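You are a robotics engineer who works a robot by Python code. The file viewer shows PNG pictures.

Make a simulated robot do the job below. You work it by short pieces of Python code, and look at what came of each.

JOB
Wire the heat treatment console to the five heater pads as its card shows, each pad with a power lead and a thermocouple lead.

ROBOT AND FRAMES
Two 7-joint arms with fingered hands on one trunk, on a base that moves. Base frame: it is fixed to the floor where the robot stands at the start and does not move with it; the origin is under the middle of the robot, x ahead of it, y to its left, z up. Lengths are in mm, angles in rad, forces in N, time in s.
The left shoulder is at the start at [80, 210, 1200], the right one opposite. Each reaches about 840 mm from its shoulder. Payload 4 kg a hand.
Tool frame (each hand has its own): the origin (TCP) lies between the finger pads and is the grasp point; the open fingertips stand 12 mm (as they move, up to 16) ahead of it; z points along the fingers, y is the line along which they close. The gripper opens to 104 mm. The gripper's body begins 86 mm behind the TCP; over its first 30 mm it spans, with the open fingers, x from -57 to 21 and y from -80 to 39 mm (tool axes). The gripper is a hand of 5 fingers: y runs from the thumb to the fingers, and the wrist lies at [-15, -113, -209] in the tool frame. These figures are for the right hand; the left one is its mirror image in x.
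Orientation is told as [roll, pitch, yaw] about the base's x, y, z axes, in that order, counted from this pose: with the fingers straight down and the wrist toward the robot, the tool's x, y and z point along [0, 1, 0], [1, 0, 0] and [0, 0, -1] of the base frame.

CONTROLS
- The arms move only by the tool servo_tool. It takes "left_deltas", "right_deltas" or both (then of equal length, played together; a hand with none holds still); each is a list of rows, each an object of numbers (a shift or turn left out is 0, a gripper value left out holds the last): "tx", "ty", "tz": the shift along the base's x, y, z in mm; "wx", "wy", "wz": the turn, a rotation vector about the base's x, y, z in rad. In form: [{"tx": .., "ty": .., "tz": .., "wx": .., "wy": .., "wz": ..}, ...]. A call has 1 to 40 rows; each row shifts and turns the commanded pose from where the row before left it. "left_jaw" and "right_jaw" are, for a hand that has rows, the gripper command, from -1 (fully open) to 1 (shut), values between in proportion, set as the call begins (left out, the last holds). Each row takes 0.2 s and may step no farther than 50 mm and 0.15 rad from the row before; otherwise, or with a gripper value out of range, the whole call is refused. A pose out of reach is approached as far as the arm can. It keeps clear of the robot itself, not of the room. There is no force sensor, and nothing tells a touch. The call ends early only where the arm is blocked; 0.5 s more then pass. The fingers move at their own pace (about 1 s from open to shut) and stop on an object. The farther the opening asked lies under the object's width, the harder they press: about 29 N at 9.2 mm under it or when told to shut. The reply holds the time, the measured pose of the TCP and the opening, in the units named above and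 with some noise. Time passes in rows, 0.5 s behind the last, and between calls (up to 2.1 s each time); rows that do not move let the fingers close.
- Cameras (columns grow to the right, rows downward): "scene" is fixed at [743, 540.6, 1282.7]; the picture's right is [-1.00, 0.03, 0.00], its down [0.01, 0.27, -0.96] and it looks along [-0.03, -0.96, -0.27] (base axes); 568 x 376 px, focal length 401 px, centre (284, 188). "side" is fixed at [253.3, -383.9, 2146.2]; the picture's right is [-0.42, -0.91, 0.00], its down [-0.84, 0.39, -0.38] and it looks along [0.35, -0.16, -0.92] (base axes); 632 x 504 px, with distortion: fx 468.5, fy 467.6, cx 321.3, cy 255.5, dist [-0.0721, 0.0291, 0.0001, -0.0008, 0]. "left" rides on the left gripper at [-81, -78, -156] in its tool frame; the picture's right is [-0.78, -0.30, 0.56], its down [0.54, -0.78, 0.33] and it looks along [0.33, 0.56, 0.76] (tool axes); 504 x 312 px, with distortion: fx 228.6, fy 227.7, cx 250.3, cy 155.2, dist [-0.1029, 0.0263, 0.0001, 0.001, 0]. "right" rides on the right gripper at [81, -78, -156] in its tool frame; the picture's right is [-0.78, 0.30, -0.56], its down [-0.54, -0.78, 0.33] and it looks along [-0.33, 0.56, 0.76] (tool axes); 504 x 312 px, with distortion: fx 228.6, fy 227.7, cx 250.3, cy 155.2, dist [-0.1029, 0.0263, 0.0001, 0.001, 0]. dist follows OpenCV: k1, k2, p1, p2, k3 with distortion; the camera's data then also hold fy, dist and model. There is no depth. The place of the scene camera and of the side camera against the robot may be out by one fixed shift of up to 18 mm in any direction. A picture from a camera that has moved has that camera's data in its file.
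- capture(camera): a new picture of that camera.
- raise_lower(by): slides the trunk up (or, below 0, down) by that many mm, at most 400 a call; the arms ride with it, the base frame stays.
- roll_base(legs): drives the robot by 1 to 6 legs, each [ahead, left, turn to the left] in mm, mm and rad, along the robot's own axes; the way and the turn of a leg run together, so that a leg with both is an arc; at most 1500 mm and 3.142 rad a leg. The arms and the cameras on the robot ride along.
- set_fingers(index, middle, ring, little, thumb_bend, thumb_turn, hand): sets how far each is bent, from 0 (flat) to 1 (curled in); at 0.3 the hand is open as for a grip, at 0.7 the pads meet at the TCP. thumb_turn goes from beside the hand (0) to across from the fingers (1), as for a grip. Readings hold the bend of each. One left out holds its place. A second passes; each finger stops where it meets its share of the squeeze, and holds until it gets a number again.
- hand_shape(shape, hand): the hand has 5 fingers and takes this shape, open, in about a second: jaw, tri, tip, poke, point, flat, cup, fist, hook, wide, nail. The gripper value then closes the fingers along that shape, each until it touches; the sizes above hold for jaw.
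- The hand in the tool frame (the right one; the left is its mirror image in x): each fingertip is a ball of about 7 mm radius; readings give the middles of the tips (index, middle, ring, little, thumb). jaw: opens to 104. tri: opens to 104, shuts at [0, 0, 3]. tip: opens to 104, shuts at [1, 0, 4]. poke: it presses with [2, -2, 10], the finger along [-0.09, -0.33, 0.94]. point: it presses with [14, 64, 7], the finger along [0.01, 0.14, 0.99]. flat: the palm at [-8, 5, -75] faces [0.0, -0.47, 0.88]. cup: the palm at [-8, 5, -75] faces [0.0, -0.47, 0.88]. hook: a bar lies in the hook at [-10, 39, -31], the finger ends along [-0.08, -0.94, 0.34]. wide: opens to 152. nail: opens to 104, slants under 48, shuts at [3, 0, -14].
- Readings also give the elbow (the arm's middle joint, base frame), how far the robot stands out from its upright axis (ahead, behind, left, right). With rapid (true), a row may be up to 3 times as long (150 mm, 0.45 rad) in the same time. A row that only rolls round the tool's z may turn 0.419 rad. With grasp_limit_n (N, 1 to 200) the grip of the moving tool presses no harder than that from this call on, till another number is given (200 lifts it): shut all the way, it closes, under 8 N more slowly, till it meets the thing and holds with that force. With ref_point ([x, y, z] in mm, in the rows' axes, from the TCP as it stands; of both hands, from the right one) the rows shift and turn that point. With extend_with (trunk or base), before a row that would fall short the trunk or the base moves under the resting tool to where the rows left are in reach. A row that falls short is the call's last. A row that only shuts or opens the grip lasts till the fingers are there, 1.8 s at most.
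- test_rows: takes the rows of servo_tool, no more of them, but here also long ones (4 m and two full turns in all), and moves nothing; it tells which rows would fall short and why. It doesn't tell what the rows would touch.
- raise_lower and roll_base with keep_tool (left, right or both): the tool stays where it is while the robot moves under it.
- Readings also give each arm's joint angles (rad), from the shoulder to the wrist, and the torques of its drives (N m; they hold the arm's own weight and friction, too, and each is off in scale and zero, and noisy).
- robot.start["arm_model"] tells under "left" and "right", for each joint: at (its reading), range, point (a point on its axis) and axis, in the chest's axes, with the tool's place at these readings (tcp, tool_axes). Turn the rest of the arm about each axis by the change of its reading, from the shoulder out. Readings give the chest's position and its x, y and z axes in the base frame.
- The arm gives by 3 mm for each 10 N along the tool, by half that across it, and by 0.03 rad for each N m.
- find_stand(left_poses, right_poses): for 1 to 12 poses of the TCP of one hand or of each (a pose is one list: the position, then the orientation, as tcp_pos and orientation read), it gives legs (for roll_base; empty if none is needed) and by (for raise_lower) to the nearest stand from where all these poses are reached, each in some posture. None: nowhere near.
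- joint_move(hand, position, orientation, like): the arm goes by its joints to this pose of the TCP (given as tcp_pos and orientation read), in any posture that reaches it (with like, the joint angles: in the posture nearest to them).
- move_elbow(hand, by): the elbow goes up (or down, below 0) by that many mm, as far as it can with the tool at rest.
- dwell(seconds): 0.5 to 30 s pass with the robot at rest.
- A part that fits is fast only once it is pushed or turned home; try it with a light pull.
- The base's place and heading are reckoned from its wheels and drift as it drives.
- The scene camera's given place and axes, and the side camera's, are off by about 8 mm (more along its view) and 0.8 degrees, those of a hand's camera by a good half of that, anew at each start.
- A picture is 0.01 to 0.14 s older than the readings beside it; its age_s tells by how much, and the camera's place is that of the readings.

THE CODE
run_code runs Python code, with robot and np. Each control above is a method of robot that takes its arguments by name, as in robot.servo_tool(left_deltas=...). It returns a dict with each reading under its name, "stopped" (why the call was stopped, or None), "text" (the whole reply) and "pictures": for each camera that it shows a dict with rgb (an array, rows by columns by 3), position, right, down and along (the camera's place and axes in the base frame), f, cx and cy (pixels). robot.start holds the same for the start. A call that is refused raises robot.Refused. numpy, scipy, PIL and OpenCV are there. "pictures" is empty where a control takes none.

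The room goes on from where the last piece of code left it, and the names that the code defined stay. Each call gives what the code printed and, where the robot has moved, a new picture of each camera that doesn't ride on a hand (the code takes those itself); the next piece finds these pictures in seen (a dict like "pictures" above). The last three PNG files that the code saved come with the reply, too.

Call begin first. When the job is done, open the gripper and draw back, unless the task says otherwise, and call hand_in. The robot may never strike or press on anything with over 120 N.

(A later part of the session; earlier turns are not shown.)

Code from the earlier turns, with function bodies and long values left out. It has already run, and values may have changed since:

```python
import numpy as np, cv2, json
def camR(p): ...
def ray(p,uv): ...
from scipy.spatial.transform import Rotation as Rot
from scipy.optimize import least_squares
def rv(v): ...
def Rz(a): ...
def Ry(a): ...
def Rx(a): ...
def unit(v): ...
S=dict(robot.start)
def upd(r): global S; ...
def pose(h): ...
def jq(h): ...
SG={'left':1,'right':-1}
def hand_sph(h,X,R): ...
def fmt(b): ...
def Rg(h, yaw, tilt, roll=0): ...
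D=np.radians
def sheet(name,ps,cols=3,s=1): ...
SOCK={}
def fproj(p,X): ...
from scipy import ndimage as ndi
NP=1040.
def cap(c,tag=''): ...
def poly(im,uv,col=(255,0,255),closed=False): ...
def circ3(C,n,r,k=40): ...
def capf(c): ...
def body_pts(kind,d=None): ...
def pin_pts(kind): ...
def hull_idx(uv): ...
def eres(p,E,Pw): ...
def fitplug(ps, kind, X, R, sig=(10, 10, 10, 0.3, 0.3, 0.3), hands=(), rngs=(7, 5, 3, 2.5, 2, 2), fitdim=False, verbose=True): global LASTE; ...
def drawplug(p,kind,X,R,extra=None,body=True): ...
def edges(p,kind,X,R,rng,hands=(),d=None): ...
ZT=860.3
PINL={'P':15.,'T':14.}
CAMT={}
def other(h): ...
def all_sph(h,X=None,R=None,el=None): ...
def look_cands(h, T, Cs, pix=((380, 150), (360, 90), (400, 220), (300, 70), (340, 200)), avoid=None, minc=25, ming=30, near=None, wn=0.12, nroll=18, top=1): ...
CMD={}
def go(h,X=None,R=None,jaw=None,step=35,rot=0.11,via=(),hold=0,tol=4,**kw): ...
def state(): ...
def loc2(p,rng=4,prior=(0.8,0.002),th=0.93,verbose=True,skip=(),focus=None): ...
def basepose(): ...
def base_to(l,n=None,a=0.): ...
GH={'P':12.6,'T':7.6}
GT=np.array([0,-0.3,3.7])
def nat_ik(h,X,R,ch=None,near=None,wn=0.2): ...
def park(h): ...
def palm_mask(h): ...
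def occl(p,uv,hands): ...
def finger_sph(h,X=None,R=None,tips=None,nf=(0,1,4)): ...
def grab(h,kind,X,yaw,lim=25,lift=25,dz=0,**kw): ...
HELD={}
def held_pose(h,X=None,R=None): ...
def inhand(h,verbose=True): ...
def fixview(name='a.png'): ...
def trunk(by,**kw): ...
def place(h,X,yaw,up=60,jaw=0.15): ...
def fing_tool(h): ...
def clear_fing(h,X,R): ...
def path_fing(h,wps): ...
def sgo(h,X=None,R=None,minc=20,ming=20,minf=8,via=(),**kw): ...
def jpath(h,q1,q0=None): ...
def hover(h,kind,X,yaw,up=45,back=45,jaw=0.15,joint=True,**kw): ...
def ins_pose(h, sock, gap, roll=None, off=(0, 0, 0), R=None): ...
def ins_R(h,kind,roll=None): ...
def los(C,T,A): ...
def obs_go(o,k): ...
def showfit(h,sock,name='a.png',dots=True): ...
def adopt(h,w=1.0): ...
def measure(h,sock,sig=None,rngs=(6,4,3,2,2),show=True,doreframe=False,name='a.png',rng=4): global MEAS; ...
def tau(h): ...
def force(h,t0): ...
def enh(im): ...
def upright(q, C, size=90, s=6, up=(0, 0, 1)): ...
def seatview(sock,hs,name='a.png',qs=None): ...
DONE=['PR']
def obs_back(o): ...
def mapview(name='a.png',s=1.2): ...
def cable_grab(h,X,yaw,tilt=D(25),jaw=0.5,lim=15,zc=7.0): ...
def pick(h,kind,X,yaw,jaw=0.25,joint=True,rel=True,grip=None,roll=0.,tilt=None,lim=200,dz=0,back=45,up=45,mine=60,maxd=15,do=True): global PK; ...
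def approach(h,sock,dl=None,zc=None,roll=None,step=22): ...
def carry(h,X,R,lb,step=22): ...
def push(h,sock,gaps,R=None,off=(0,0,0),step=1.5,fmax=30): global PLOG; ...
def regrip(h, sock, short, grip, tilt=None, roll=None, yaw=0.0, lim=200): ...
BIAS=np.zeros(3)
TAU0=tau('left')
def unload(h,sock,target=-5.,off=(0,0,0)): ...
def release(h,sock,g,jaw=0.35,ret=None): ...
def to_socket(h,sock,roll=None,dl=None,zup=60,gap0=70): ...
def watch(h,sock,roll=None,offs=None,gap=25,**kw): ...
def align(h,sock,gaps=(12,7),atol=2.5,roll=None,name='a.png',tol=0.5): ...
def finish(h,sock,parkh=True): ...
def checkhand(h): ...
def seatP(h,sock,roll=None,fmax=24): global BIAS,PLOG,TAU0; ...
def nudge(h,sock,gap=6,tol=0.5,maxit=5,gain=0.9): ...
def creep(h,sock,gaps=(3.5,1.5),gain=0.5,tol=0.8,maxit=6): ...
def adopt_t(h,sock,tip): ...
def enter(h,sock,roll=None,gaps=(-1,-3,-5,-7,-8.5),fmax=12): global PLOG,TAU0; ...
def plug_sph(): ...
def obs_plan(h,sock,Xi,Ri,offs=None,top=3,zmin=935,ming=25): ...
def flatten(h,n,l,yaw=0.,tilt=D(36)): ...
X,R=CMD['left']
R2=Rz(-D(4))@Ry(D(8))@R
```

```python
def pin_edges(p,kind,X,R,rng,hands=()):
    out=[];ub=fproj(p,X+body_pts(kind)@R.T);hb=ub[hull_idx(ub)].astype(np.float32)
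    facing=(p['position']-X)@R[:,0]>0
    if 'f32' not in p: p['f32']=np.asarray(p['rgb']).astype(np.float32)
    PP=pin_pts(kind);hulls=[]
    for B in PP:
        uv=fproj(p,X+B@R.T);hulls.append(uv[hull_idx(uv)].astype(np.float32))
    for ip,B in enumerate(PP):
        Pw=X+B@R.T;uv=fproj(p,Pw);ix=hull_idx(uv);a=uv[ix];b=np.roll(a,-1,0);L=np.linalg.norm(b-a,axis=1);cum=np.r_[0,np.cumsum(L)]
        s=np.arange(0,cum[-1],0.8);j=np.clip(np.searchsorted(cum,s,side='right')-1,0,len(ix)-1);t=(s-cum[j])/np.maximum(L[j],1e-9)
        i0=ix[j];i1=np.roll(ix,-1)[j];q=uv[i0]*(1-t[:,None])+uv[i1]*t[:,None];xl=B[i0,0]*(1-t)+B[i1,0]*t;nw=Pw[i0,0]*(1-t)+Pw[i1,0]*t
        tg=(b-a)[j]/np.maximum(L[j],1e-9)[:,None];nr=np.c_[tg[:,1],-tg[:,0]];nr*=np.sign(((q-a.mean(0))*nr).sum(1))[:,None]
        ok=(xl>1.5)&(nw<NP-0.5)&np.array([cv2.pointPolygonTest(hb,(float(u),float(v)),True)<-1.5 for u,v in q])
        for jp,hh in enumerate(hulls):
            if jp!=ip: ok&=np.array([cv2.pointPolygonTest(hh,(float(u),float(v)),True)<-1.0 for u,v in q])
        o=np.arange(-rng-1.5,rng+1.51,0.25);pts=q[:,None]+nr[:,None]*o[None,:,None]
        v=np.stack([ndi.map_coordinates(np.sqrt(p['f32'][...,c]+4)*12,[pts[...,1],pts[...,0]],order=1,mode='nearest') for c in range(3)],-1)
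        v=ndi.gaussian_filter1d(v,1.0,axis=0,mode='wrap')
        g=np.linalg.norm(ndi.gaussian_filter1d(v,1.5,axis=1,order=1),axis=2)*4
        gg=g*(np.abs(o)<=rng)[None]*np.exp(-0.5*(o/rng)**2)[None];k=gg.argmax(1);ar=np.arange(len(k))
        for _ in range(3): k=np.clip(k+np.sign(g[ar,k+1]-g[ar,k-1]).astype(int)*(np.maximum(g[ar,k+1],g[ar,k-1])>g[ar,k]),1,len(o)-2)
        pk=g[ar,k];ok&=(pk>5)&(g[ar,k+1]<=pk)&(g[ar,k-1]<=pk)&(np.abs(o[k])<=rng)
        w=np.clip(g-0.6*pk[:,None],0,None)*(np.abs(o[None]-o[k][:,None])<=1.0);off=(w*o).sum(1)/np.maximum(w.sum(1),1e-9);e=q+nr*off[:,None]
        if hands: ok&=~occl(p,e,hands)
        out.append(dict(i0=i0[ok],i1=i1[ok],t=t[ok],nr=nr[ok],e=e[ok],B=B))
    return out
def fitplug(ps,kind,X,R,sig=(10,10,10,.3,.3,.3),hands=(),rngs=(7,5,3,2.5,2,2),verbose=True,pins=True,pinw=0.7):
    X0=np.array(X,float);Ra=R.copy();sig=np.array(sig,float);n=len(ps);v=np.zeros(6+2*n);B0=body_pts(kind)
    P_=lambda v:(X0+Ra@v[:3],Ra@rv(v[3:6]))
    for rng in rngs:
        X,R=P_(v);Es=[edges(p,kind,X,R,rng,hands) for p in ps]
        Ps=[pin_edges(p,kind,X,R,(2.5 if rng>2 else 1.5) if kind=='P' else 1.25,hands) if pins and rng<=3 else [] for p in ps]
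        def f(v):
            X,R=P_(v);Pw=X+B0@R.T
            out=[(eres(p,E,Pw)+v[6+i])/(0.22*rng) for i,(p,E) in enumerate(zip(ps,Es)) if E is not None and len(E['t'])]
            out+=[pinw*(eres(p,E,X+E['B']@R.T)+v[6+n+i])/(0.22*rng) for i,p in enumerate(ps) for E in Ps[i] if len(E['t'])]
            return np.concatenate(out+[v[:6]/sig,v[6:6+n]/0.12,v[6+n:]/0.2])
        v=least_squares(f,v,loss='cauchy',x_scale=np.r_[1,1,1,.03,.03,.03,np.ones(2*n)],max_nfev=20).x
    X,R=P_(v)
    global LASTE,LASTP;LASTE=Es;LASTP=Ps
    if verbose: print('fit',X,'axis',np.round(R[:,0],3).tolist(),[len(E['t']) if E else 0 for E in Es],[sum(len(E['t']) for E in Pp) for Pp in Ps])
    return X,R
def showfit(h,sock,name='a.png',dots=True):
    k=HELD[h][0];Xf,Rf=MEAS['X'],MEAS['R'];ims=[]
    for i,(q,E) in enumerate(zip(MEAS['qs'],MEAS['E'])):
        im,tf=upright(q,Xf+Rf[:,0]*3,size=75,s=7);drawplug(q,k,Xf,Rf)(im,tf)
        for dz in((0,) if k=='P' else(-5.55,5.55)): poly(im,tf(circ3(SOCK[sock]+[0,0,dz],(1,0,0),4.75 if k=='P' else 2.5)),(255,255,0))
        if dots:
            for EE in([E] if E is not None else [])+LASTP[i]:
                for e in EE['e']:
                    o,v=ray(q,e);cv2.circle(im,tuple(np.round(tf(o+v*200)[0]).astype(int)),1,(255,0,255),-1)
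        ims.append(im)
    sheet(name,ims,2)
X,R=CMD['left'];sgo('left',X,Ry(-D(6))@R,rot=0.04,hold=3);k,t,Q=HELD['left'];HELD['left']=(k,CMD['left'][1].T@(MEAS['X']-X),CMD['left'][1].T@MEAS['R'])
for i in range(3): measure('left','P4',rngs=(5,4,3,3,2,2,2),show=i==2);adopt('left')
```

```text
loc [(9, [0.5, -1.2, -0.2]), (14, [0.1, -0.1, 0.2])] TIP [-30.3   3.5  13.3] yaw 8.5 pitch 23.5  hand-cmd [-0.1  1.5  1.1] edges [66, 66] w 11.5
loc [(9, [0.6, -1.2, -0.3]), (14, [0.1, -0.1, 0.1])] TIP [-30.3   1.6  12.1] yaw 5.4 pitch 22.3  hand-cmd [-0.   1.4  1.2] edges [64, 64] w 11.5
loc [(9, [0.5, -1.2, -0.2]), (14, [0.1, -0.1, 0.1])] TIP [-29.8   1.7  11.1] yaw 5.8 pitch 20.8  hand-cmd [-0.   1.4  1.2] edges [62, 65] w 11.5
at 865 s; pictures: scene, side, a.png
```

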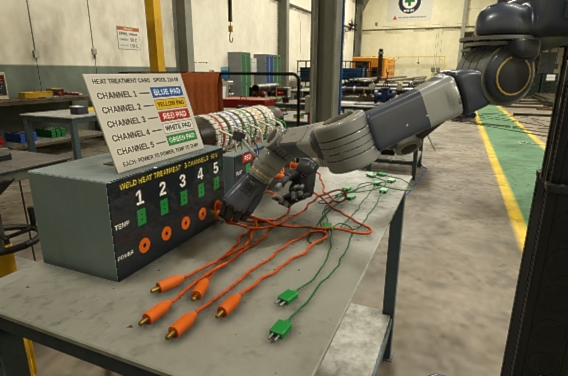

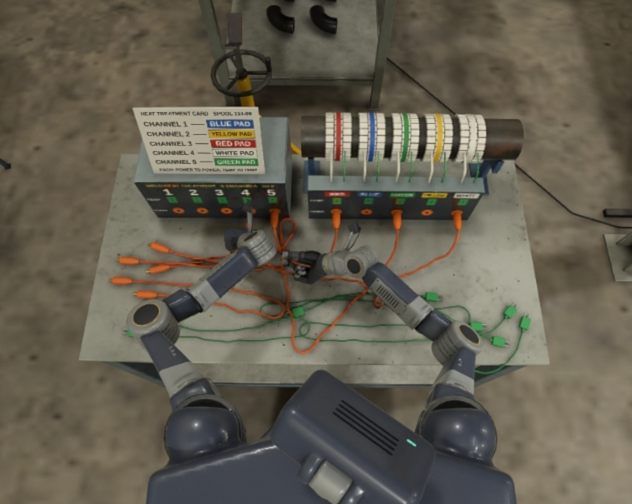

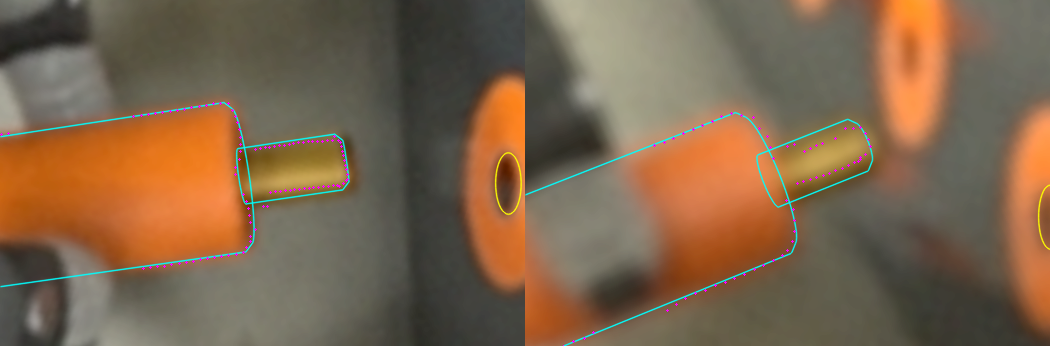

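```python
def tip_to(h,sock,gaps,tol=0.7,maxit=8,aim=(0,0),rngs=(4,3,2,2)):
    for i in range(maxit):
        t=MEAS['tip'];g=gaps[min(i,len(gaps)-1)];e=t[1:]-aim
        if i>=len(gaps) and np.linalg.norm(e)<tol: break
        adopt(h);gain=0.9 if np.linalg.norm(e)>3 else 0.55
        sgo(h,CMD[h][0]+np.r_[max(0,-g-t[0])*0.9,-gain*e],None,step=3 if g>4 else 1.5,hold=3,minc=3,minf=2)
        measure(h,sock,show=False,rngs=rngs)
    adopt(h);return np.linalg.norm(MEAS['tip'][1:]-aim)<tol*1.5
X,R=CMD['left'];sgo('left',X+[0,0,-4],Rz(-D(4))@R,rot=0.04,hold=5);measure('left','P4',show=False)
print(tip_to('left','P4',(15,8,4,2),aim=(0,-0.5)));showfit('left','P4')
```

```text
loc [(8, [-0.9, -1.1, 0.1]), (14, [0.1, -0.1, 0.1])] TIP [-28.5   0.6   5.6] yaw 4.6 pitch 18.6  hand-cmd [0.3 1.3 0.9] edges [65, 66] w 11.5
loc [(7, [0.7, -0.1, 0.4]), (14, [0.1, -0.2, 0.1])] TIP [-16.4  -3.4  -0.5] yaw 0.8 pitch 16.8  hand-cmd [0.3 0.5 1.6] edges [64, 66] w 11.5
loc [(6, [-0.6, 0.1, 0.4]), (14, [0.0, -0.3, 0.2])] TIP [-7.8 -1.  -3. ] yaw 0.1 pitch 14.1  hand-cmd [0.6 0.2 1.4] edges [64, 67] w 11.5
loc [(7, [0.2, 0.2, -0.8]), (15, [-0.0, -0.3, 0.2])] TIP [-4.1  1.6 -2.3] yaw 2.0 pitch 13.1  hand-cmd [-0.1  1.   1.2] edges [67, 63] w 11.5
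loc [(7, [-0.5, -0.3, -1.0]), (14, [0.1, -0.2, 0.2])] TIP [-2.7 -1.7 -1.3] yaw -0.8 pitch 13.8  hand-cmd [0.1 0.6 1.2] edges [64, 63] w 11.5
loc [(7, [0.3, -0.3, -0.1]), (13, [0.0, -0.3, 0.3])] TIP [-1.6  0.5 -1.2] yaw 0.6 pitch 13.8  hand-cmd [0.1 0.9 0.7] edges [66, 66] w 11.5
loc [(7, [0.3, -1.5, 0.7]), (13, [0.0, -0.4, 0.3])] TIP [-1.1  0.3 -0.1] yaw 0.6 pitch 14.1  hand-cmd [0.4 1.1 1.3] edges [68, 70] w 11.5
True
at 900 s; pictures: scene, side, a.png
```

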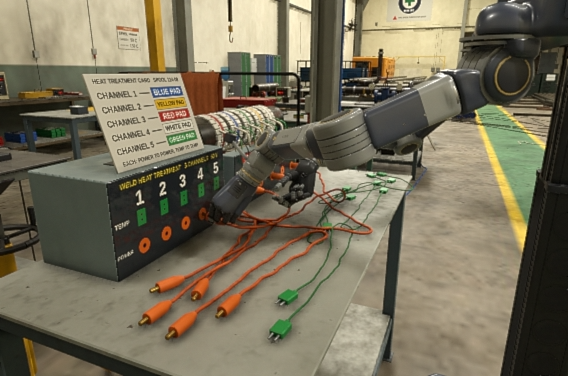

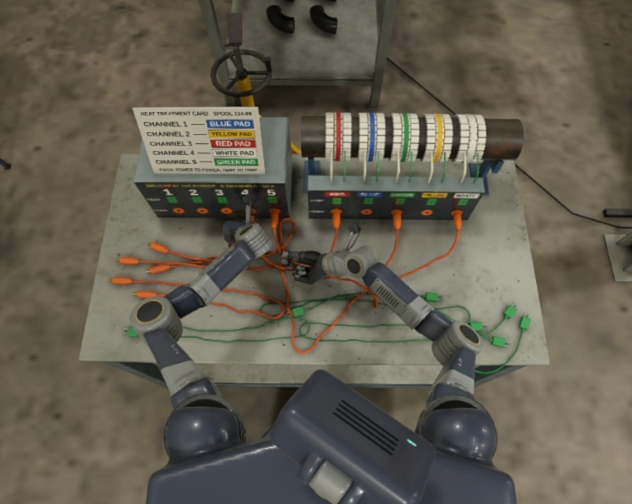

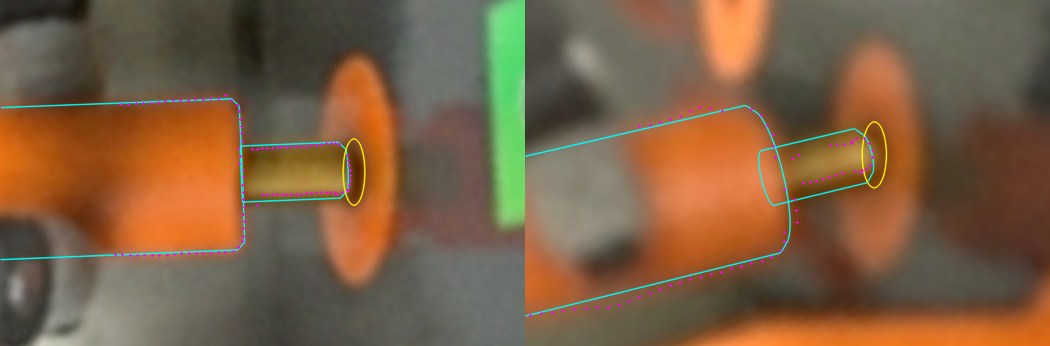

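```python
def level_in(h,sock,d0=2.5,d1=5.0):
    global TAU0,PLOG
    TAU0=tau(h);PLOG=[];X,R=CMD[h];k=HELD[h][0];t=MEAS['tip'];a=MEAS['R'][:,0]
    G=X+R@GT;L=float((SOCK[sock]+t-G)@a);lat=(SOCK[sock]+t-a*L)-G
    n=max(2,int(np.degrees(np.linalg.norm(a[1:]))/3.5)+1)
    for i in range(n+1):
        ai=unit(a+(np.array([1.,0,0])-a)*i/n);tip=SOCK[sock]+[d0+(d1-d0)*i/n,*(t[1:]*0.5*(1-i/n))]
        Xi=tip-ai*L-lat-R@GT;go(h,Xi,R,step=1.2,hold=1,tol=99);F=force(h,TAU0);print('F',F,end=' ')
        if F[0]>10: print('blocked');return False
    Rp=Rot.align_vectors([[1,0,0]],[a])[0].as_matrix()@MEAS['R']
    HELD[h]=(k,R.T@(SOCK[sock]+[d1-PINL[k],0,0]-CMD[h][0]),R.T@Rp);print();return True
level_in('left','P4');measure('left','P4',rngs=(3,2,2))
```

```text
F [ 1.3 -0.4 -0.1] F [ 0.3 -1.   2.5] F [ 3.8 -1.9  2.8] F [ 2.2 -2.2  4.2] F [ 4.2 -2.3  3.8] 
loc [(7, [-1.3, -0.5, -0.4]), (14, [0.2, -0.1, 0.2])] TIP [ 2.9 -0.  -1.2] yaw -2.2 pitch 3.3  hand-cmd [-0.1  2.4 -1.6] edges [67, 67] w 11.5
at 907 s; pictures: scene, side, a.png
```

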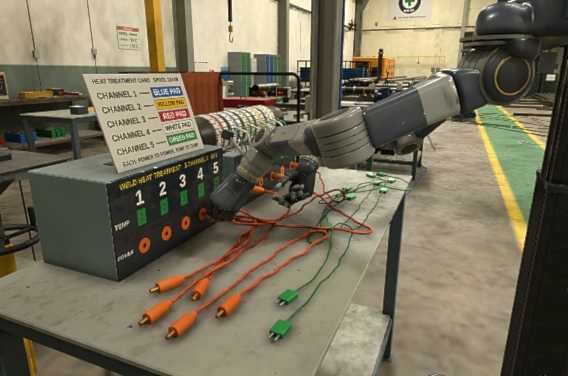

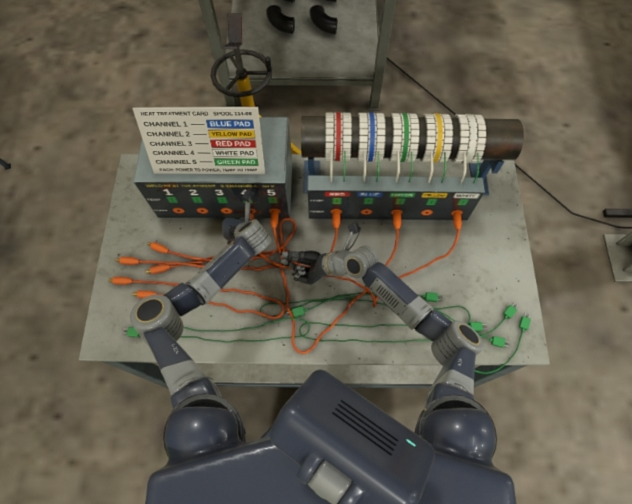

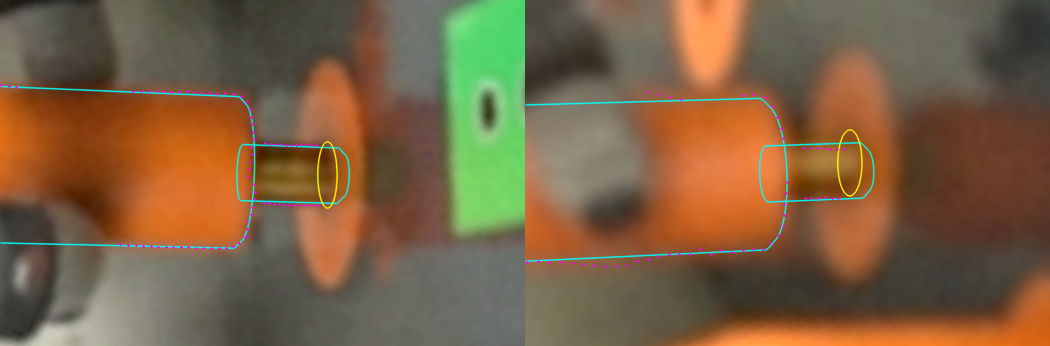

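```python
def deepen(h,sock,start=-6.5,off=(0,0,0)):
    ok=push(h,sock,np.arange(start,-19.1,-1.5),fmax=11,off=off)
    g=PLOG[-1][0]
    if g>-11: print('stopped early');seatview(sock,[h,other(h)],'b.png');return False
    push(h,sock,[g+3.5],step=2,off=off);return True
def home(h,sock,roll=None,fmax=24,short=5.):
    global TAU0,PLOG,BIAS
    go(h,jaw=0.35,hold=4,tol=99)
    BIAS=np.zeros(3);TAU0=tau(h);PLOG=[]
    regrip(h,sock,short,46,tilt=D(35),roll=roll)
    R=CMD[h][1];side=np.array([0,-SG[h]*3.2,2.0]);out=[];Fp=0;snap=False;g=-10.
    def step(g,off):
        X,_=ins_pose(h,sock,g,R=R,off=off);go(h,X,R,step=1.5,hold=1,tol=99);F=force(h,TAU0);dv=pose(h)[0]-X
        PLOG.append((g,dv,F));out.append('%.0f:%.1f/%.0f(%.0f,%.0f)'%(-g,dv[0],F[0],F[1],F[2]));return F[0]
    while g>-31:
        g-=2;off=side*min(1,(-g-10)/12);F=step(g,off)
        if Fp>13 and F<Fp-1.0: snap=True
        Fp=F
        if F>fmax or (snap and F>18): break
    if not snap and g>-27:
        for d in((0,-SG[h]*1.2,0.3),(0,0,1.3),(0,SG[h]*1.5,0),(0,0,-1.3)):
            F=step(g,off+np.array(d))
            if F<Fp-4: snap=True;step(g-1,off*0.7);break
    print('home',' '.join(out),'SNAP' if snap else 'no snap seen')
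    seatview(sock,[h,other(h)],'b.png')
if deepen('left','P4',off=(0,-1,1.5)): home('left','P4')
```

```text
depth:dev/F 6:0.3/5(-3,4) 8:-1.3/6(-4,4) 10:-0.6/5(-3,5) 11:-1.5/7(-4,3) 12:-2.3/10(-4,3) 14:-3.4/13(-4,2) LIMIT w 11.5 [[0.1, 12.9, 4.1], [0.3, -17.0, 3.5]]
depth:dev/F 10:-0.4/6(-3,3) w 11.5 [[-1.4, 13.1, 3.9], [0.3, -17.0, 3.5]]
regrip w 5.0 [[-1.8, -0.1, 1.2], [-0.2, -13.1, 3.4]]
home 12:-1.4/9(-6,-13) 14:-1.0/8(4,-14) 16:-2.1/10(3,-14) 18:-0.9/11(3,-10) 20:-1.9/11(3,-10) 22:-2.1/13(3,-11) 24:-3.0/15(3,-13) 26:-2.8/15(3,-11) 28:-5.0/18(3,-13) 30:0.0/7(4,-12) 32:-0.7/9(3,-12) SNAP
at 932 s; pictures: scene, side, b.png
```

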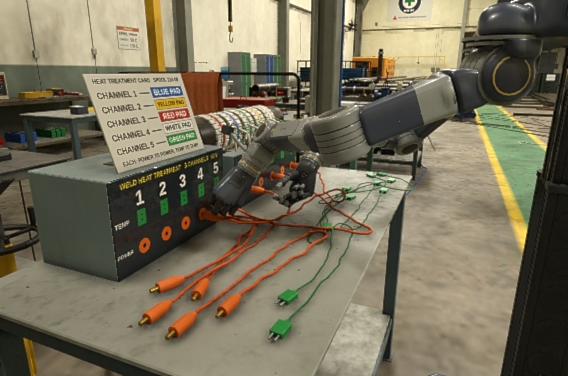

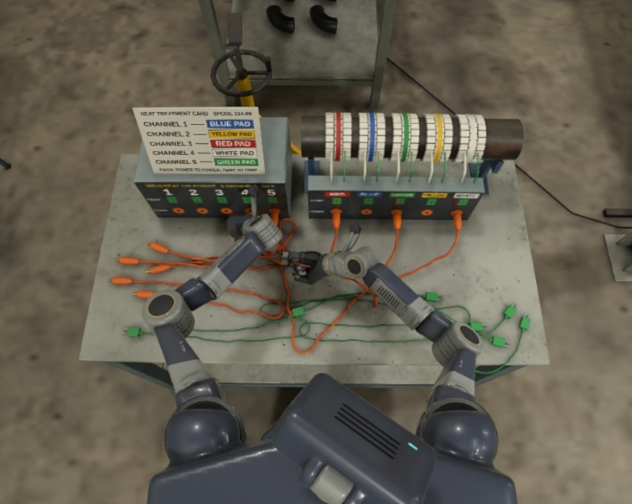

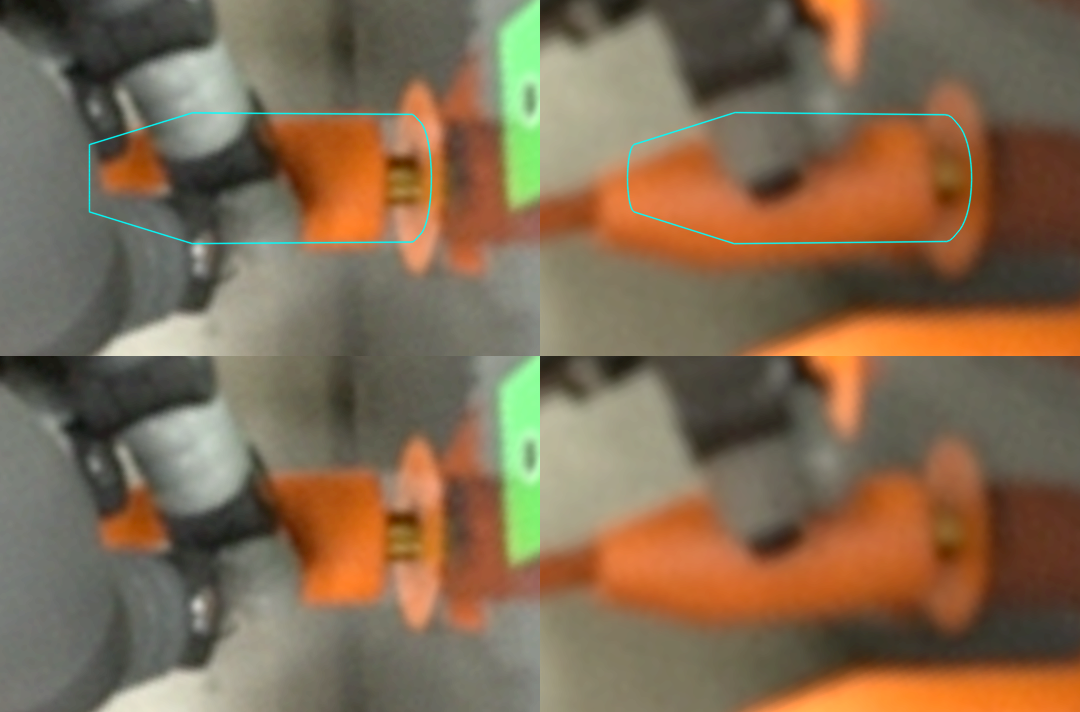

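```python
X,R=CMD['left'];go('left',X+[-3,0,10],R,step=3,tol=99);go('left',jaw=0.3,hold=4,tol=99)
R=Rg('left',0,D(35),-D(15));go('left',SOCK['P4']+[-70,0,22]-R@GT,R,step=8,hold=2)
def see_in_socket(h,sock,short=6.,show='a.png'):
    k=sock[0];qs=[loc2(cap(c),focus=SOCK[sock],prior=(1.0,0.0025),verbose=False,skip=(sock,)) for c in(h,other(h))]
    R=np.eye(3) if k=='P' else Rx(-SG[h]*D(90))
    Xf,Rf=fitplug(qs,k,SOCK[sock]+[-short,0,0],R,sig=(2,0.6,0.6,.01,.1,.1),hands=[finger_sph(h)],rngs=(5,4,3,2,2),verbose=False)
    global MEAS;MEAS=dict(qs=qs,X=Xf,R=Rf,E=LASTE,tip=Xf+Rf[:,0]*PINL[k]-SOCK[sock])
    print('in socket: face',Xf-SOCK[sock],'tail',Xf-Rf[:,0]*(46 if k=='P' else 25)-SOCK[sock],'edges',[len(E['t']) if E else 0 for E in LASTE])
    if show:
        ims=[]
        for q in qs:
            im,tf=upright(q,SOCK[sock]+[-25,0,0],s=5);drawplug(q,k,Xf,Rf)(im,tf);ims.append(im)
        sheet(show,ims,2)
    return Xf,Rf
Xf,Rf=see_in_socket('left','P4',7)
```

```text
in socket: face [-6.1 -0.2 -0.9] tail [-52.1  -1.7  -2.3] edges [97, 71]
at 939 s; pictures: scene, side, a.png
```

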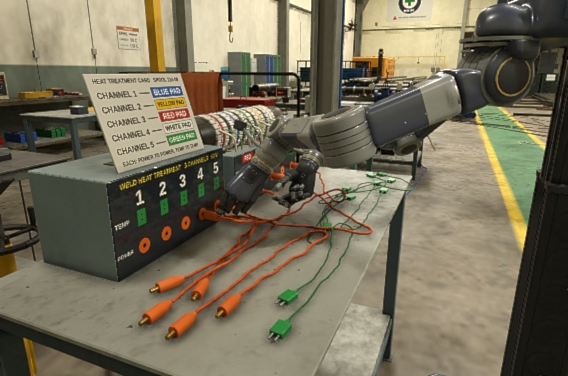

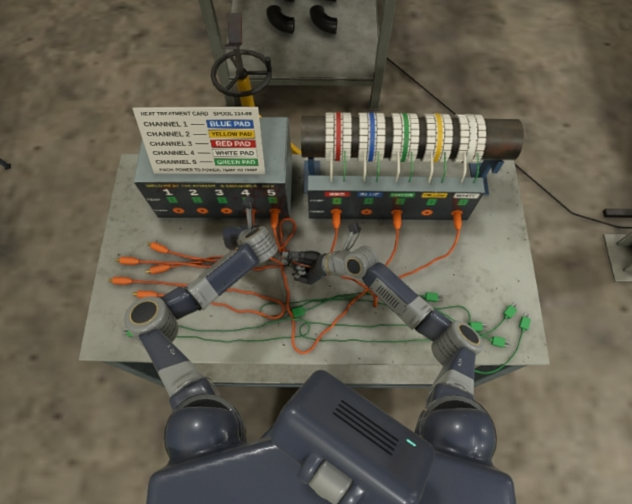

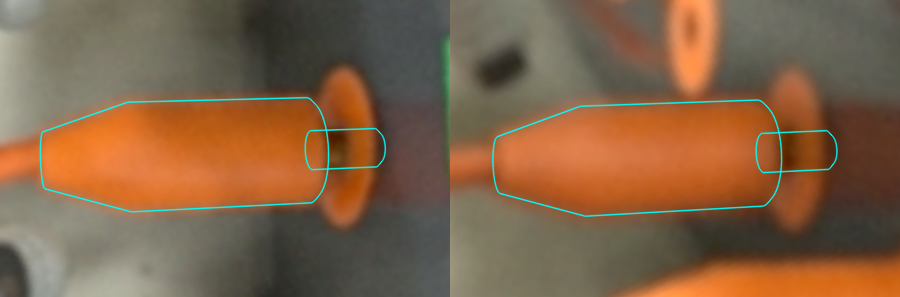

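```python
def hand_bias(h,q):
    if len(q.get('M',[]))<3: return np.zeros(3)
    Rt=camR(q)@CAMT[h][1].T;return np.clip(q['position']-Rt@CAMT[h][0]-CMD[h][0],-2.5,2.5)
def home(h,sock,roll=None,fmax=24,opened=False,grip=44):
    global TAU0,PLOG
    roll=-SG[h]*D(15) if roll is None else roll;R=Rg(h,0,D(35),roll)
    if not opened:
        go(h,jaw=0.3,hold=4,tol=99);sgo(h,SOCK[sock]+[-66,0,18]-R@GT,R,step=8,rot=0.06,hold=2,minc=3,minf=2)
    Xf,Rf=see_in_socket(h,sock,6,show=None);short=NP-Xf[0]
    if not(2<short<10) or np.linalg.norm(Rf[1:,0])>0.2: seatview(sock,[h,other(h)],'b.png');print('check');return False
    bias=hand_bias(h,MEAS['qs'][0])*0.7;G=Xf-Rf[:,0]*grip+[0,0,-0.8];X=G-R@GT-bias
    sgo(h,X,R,step=6,hold=2,minc=3,minf=2);TAU0=tau(h);PLOG=[]
    go(h,jaw=1,hold=6,grasp_limit_n=14,tol=99);tp=np.array(S[h+'_fingertips'])[[0,4]];print('regrip',S[h+'_gripper_width'],tp.tolist(),'bias',bias)
    if tp[0,1]-tp[1,1]<22: go(h,jaw=0.3,hold=4,tol=99);print('bad grip');return False
    go(h,jaw=1,hold=2,grasp_limit_n=27,tol=99)
    Xn=np.array([X[0],*(SOCK[sock]-R@GT-bias+[0,0,-0.8])[1:]]);e0=X-Xn
    HELD[h]=('P',R.T@(SOCK[sock]+[-short,0,0]-Xn),R.T)
    side=np.array([0,-SG[h]*3.0,1.8]);out=[];Fp=0;snap=False;g0=g=short-15
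    def step(g,off):
        X,_=ins_pose(h,sock,g,R=R,off=off);go(h,X,R,step=1.5,hold=1,tol=99);F=force(h,TAU0);dv=pose(h)[0]-X
        PLOG.append((g,dv,F));out.append('%.0f:%.1f/%.0f(%.0f,%.0f)'%(-g,dv[0],F[0],F[1],F[2]));return F[0]
    while g>-31:
        g-=2;off=side*min(1,(g0-g)/13)+e0*max(0,1-(g0-g)/5);F=step(g,off)
        if Fp>13 and F<Fp-1.0: snap=True
        Fp=F
        if F>fmax or (snap and F>18) or abs(PLOG[-1][2][2])>9: break
    if not snap and g>-26:
        for d in((0,-SG[h]*1.2,0.3),(0,0,1.3),(0,SG[h]*1.5,0),(0,0,-1.3)):
            F=step(g,off+np.array(d))
            if F<Fp-4: snap=True;step(g-1,off*0.7);break
    print('home',' '.join(out),'drop seen' if snap else 'no drop seen',np.array(S[h+'_fingertips'])[[0,4]].tolist())
    seatview(sock,[h,other(h)],'b.png');return True
home('left','P4',opened=True)
```

```text
in socket: face [-6.2 -0.3 -0.9] tail [-52.2  -1.7  -2.3] edges [98, 70]
regrip 13.6 [[-0.6, 13.9, 4.4], [0.1, -13.9, 2.0]] bias [0.3 0.3 1.8]
home 11:-1.4/6(0,0) 13:-3.1/9(-0,1) 15:-2.5/11(-1,1) 17:-5.0/14(-1,1) 19:-5.6/17(-1,0) 21:-4.7/14(-1,2) 23:-6.0/18(-1,-0) drop seen [[-0.3, 14.0, 3.8], [1.0, -12.8, 3.5]]
at 949 s; pictures: scene, side, b.png
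```

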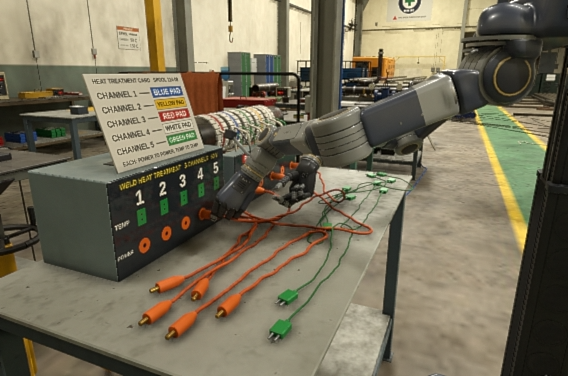

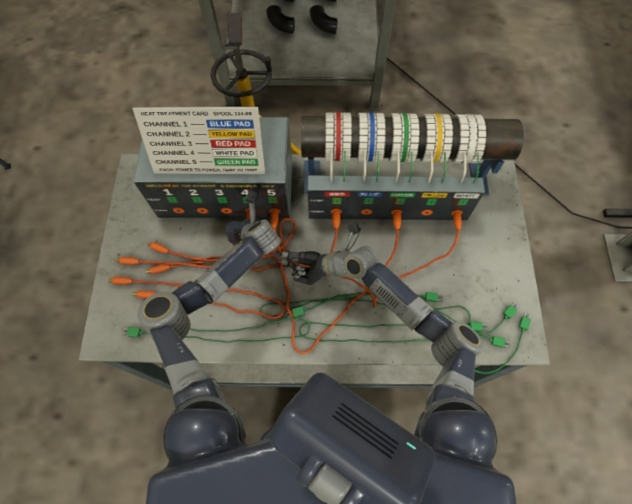

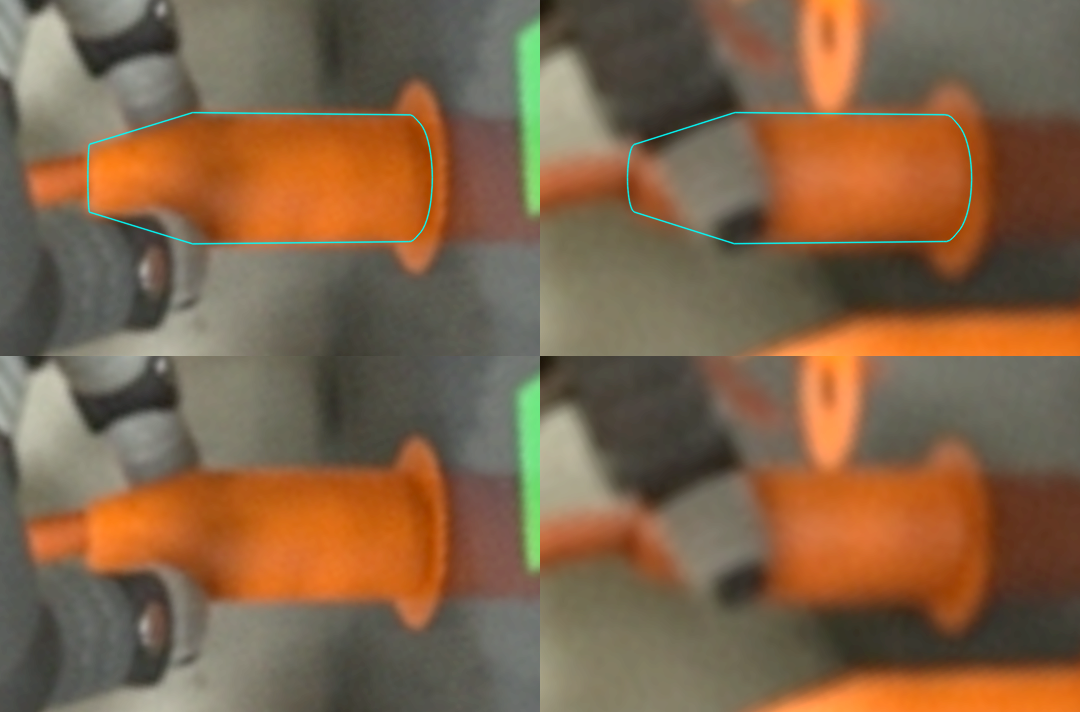

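```python
finish('left','P4')
base_to(200)
a=capf('side');mapview('c.png',1.0)
pick('right','P',(958,277),D(65),lim=25,do=False,jaw=0.25,back=40)
```

```text
pulled with 6.1 N at 9.3 dev [ 2.7  0.3 -0.2]
base [317.916, 205.601, -0.011] dt 3.2
q=[0.08, 0.55, -0.74, 1.34, -0.03, -1.0, 1.36] m=1.01 cl=94 cb=41 el=[543.0, -29.0, 999.0]
loc2 right 13  med 0.24 max 0.49 [ 0.1 -4.5 -0. ] [0.9 1.9 1.4]
reframe [-0.1  4.1  0.2] yaw -0.0010
loc2 right 13  med 0.27 max 0.52 [ 0.1 -0.2  0. ] [0.9 1.3 0.5]
fit [943.9 275.8 871.2] axis [0.365, 0.931, 0.005] [88] [32]
yaw 68.6
look first
at 979 s; pictures: scene, side, b.png, c.png, a.png
```

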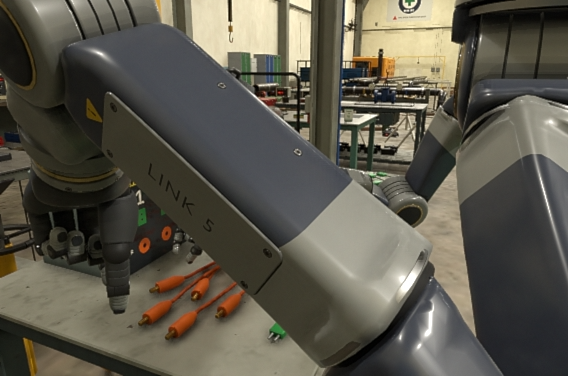

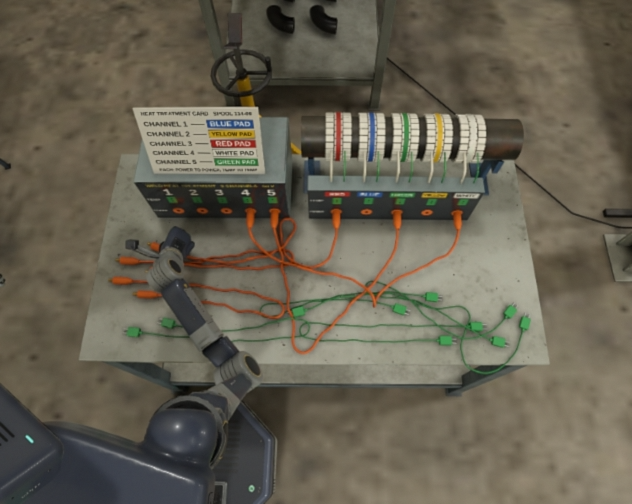

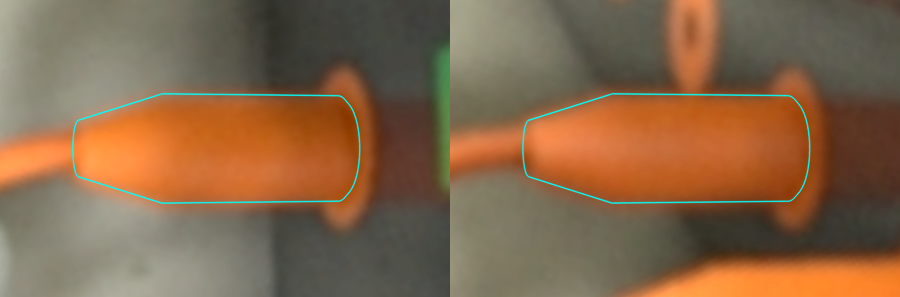

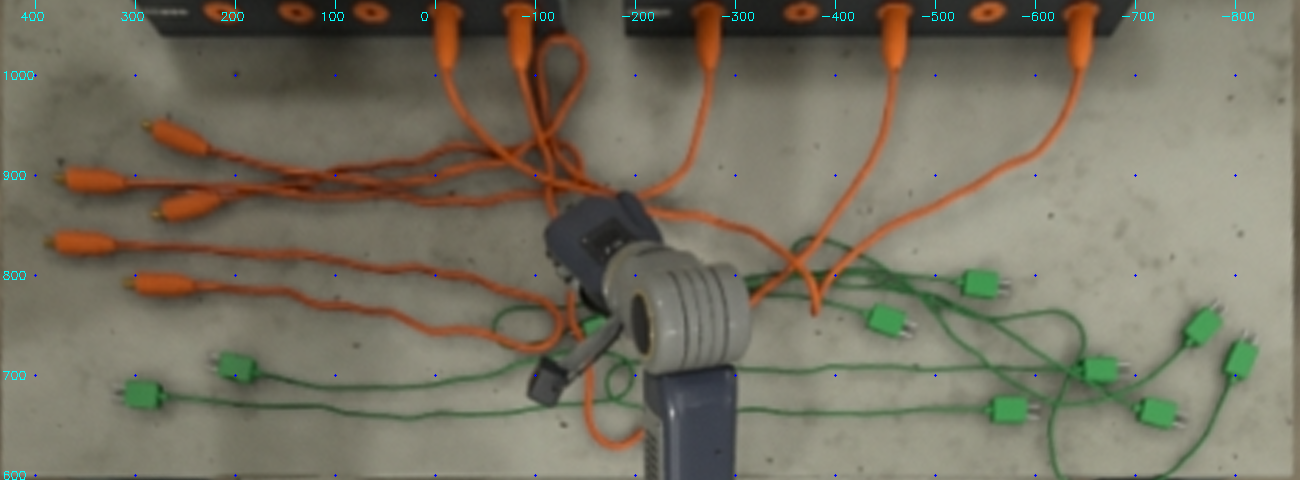

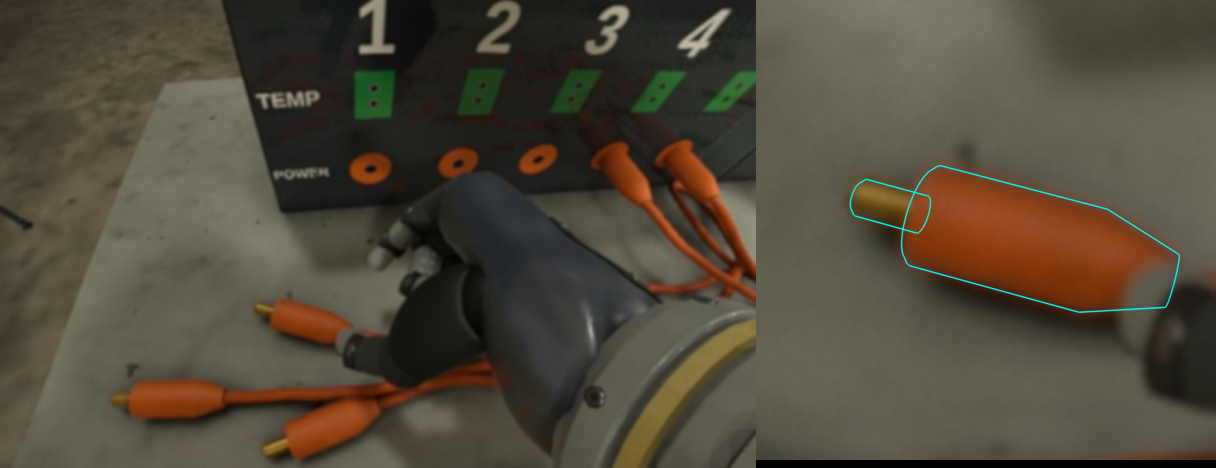

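```python
import inspect
print(PK)
state()
```

```text
(array([943.9, 275.8, 871.2]), np.float64(1.1976516872179508))
left [ 726.3  569.5 1079.5] [1.51, 1.06, -0.98, 1.83, 1.47, -1.64, -0.47] el [ 400.5  669.2 1105.2] w 36.1
right [929.3 214.  918.9] [0.08, 0.56, -0.73, 1.38, -0.02, -1.06, 1.35] el [ 547.3  -35.2 1001.9] w 39.4
chest [ 323.9  201.6 1262. ]
at 979 s; pictures: none, as the robot has not moved
```

```python
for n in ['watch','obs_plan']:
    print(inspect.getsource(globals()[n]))
grab('right','P',*PK,lim=25); checkhand('right')
sgo('right',CMD['right'][0]+[0,0,70],step=15,hold=2)
mapview('a.png')
```

```text
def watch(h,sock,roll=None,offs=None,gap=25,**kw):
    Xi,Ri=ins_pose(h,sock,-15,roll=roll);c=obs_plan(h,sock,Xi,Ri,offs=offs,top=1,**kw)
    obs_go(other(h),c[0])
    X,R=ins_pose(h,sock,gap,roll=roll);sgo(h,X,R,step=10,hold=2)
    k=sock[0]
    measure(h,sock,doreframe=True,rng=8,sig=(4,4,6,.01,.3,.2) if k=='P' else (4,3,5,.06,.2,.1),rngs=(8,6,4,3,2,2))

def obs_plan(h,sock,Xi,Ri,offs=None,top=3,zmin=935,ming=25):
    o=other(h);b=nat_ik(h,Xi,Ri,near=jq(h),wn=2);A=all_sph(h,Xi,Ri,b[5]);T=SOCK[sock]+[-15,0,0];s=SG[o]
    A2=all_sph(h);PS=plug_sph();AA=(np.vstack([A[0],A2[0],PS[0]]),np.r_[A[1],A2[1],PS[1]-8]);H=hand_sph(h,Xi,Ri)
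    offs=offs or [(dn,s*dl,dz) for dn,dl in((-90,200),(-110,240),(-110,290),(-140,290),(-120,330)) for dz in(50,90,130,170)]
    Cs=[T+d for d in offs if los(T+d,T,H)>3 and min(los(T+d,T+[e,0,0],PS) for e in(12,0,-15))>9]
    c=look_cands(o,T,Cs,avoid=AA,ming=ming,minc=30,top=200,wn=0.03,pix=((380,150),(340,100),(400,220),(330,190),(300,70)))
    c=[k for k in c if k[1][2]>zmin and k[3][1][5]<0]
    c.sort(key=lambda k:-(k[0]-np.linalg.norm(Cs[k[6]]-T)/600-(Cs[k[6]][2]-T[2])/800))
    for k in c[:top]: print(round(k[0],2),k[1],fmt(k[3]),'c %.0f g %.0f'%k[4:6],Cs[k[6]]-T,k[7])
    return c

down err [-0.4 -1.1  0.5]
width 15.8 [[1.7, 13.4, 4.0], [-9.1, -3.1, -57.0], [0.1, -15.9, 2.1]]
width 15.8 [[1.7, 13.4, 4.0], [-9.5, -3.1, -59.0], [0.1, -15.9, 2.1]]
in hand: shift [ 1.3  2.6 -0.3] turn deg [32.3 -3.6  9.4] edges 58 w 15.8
at 986 s; pictures: scene, side, p.png, a.png
```

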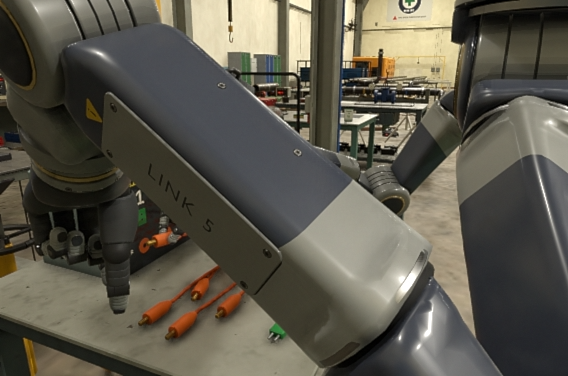

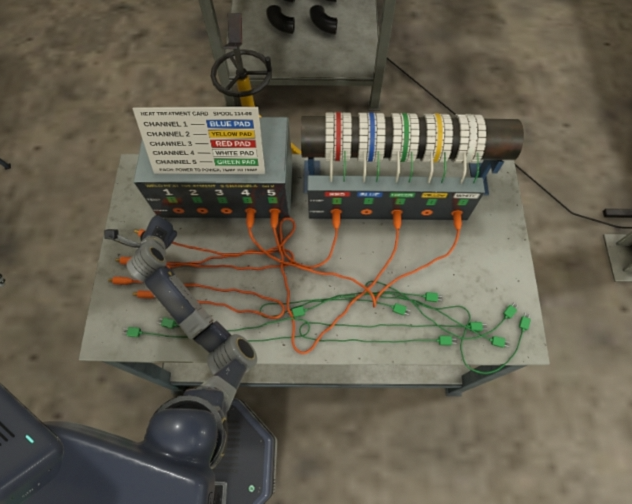

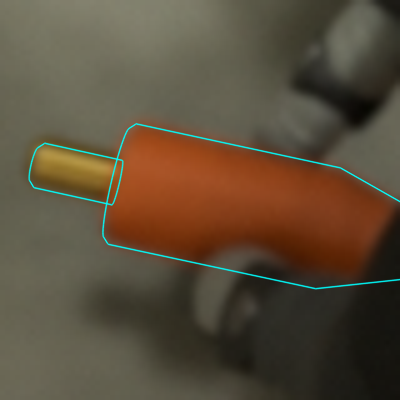

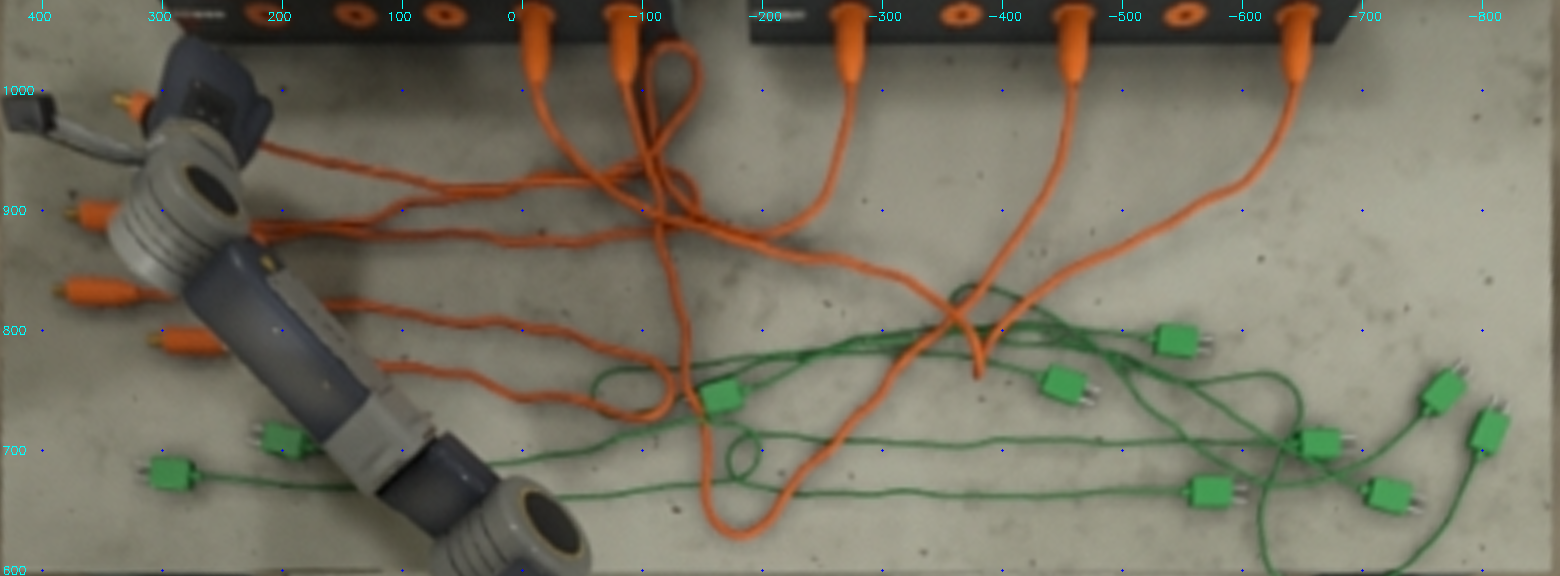

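```python
to_socket('right','P3'); watch('right','P3',gap=28)
```

```text
base [324.171, 283.278, -0.006] dt 2.5
0.61 [ 886.3  190.7 1011.6] q=[0.38, 0.56, -1.08, 1.12, 2.26, -0.71, 1.48] m=0.60 cl=60 cb=74 el=[540.0, 571.0, 1002.0] c 59 g 31 [-120.  330.   50.] (300, 70)
Traceback (most recent call last):
  File "code71", line 16, in watch
    obs_go(other(h),c[0])
    ~~~~~~^^^^^^^^^^^^^^^
  File "code48", line 5, in obs_go
    jgo(o,Xa,R,b[1]);sgo(o,X,R,hold=2,ming=15)
    ~~~^^^^^^^^^^^^^
  File "code25", line 23, in jgo
    r=jmove(h,X,R,q)
  File "code22", line 18, in jmove
    r=upd(robot.joint_move(**a));Xm,Rm=pose(h);CMD[h]=(np.array(X,float),R.copy())
          ~~~~~~~~~~~~~~~~^^^^^
Refused: it found no way there; nothing moved
at 996 s; pictures: scene, side
```

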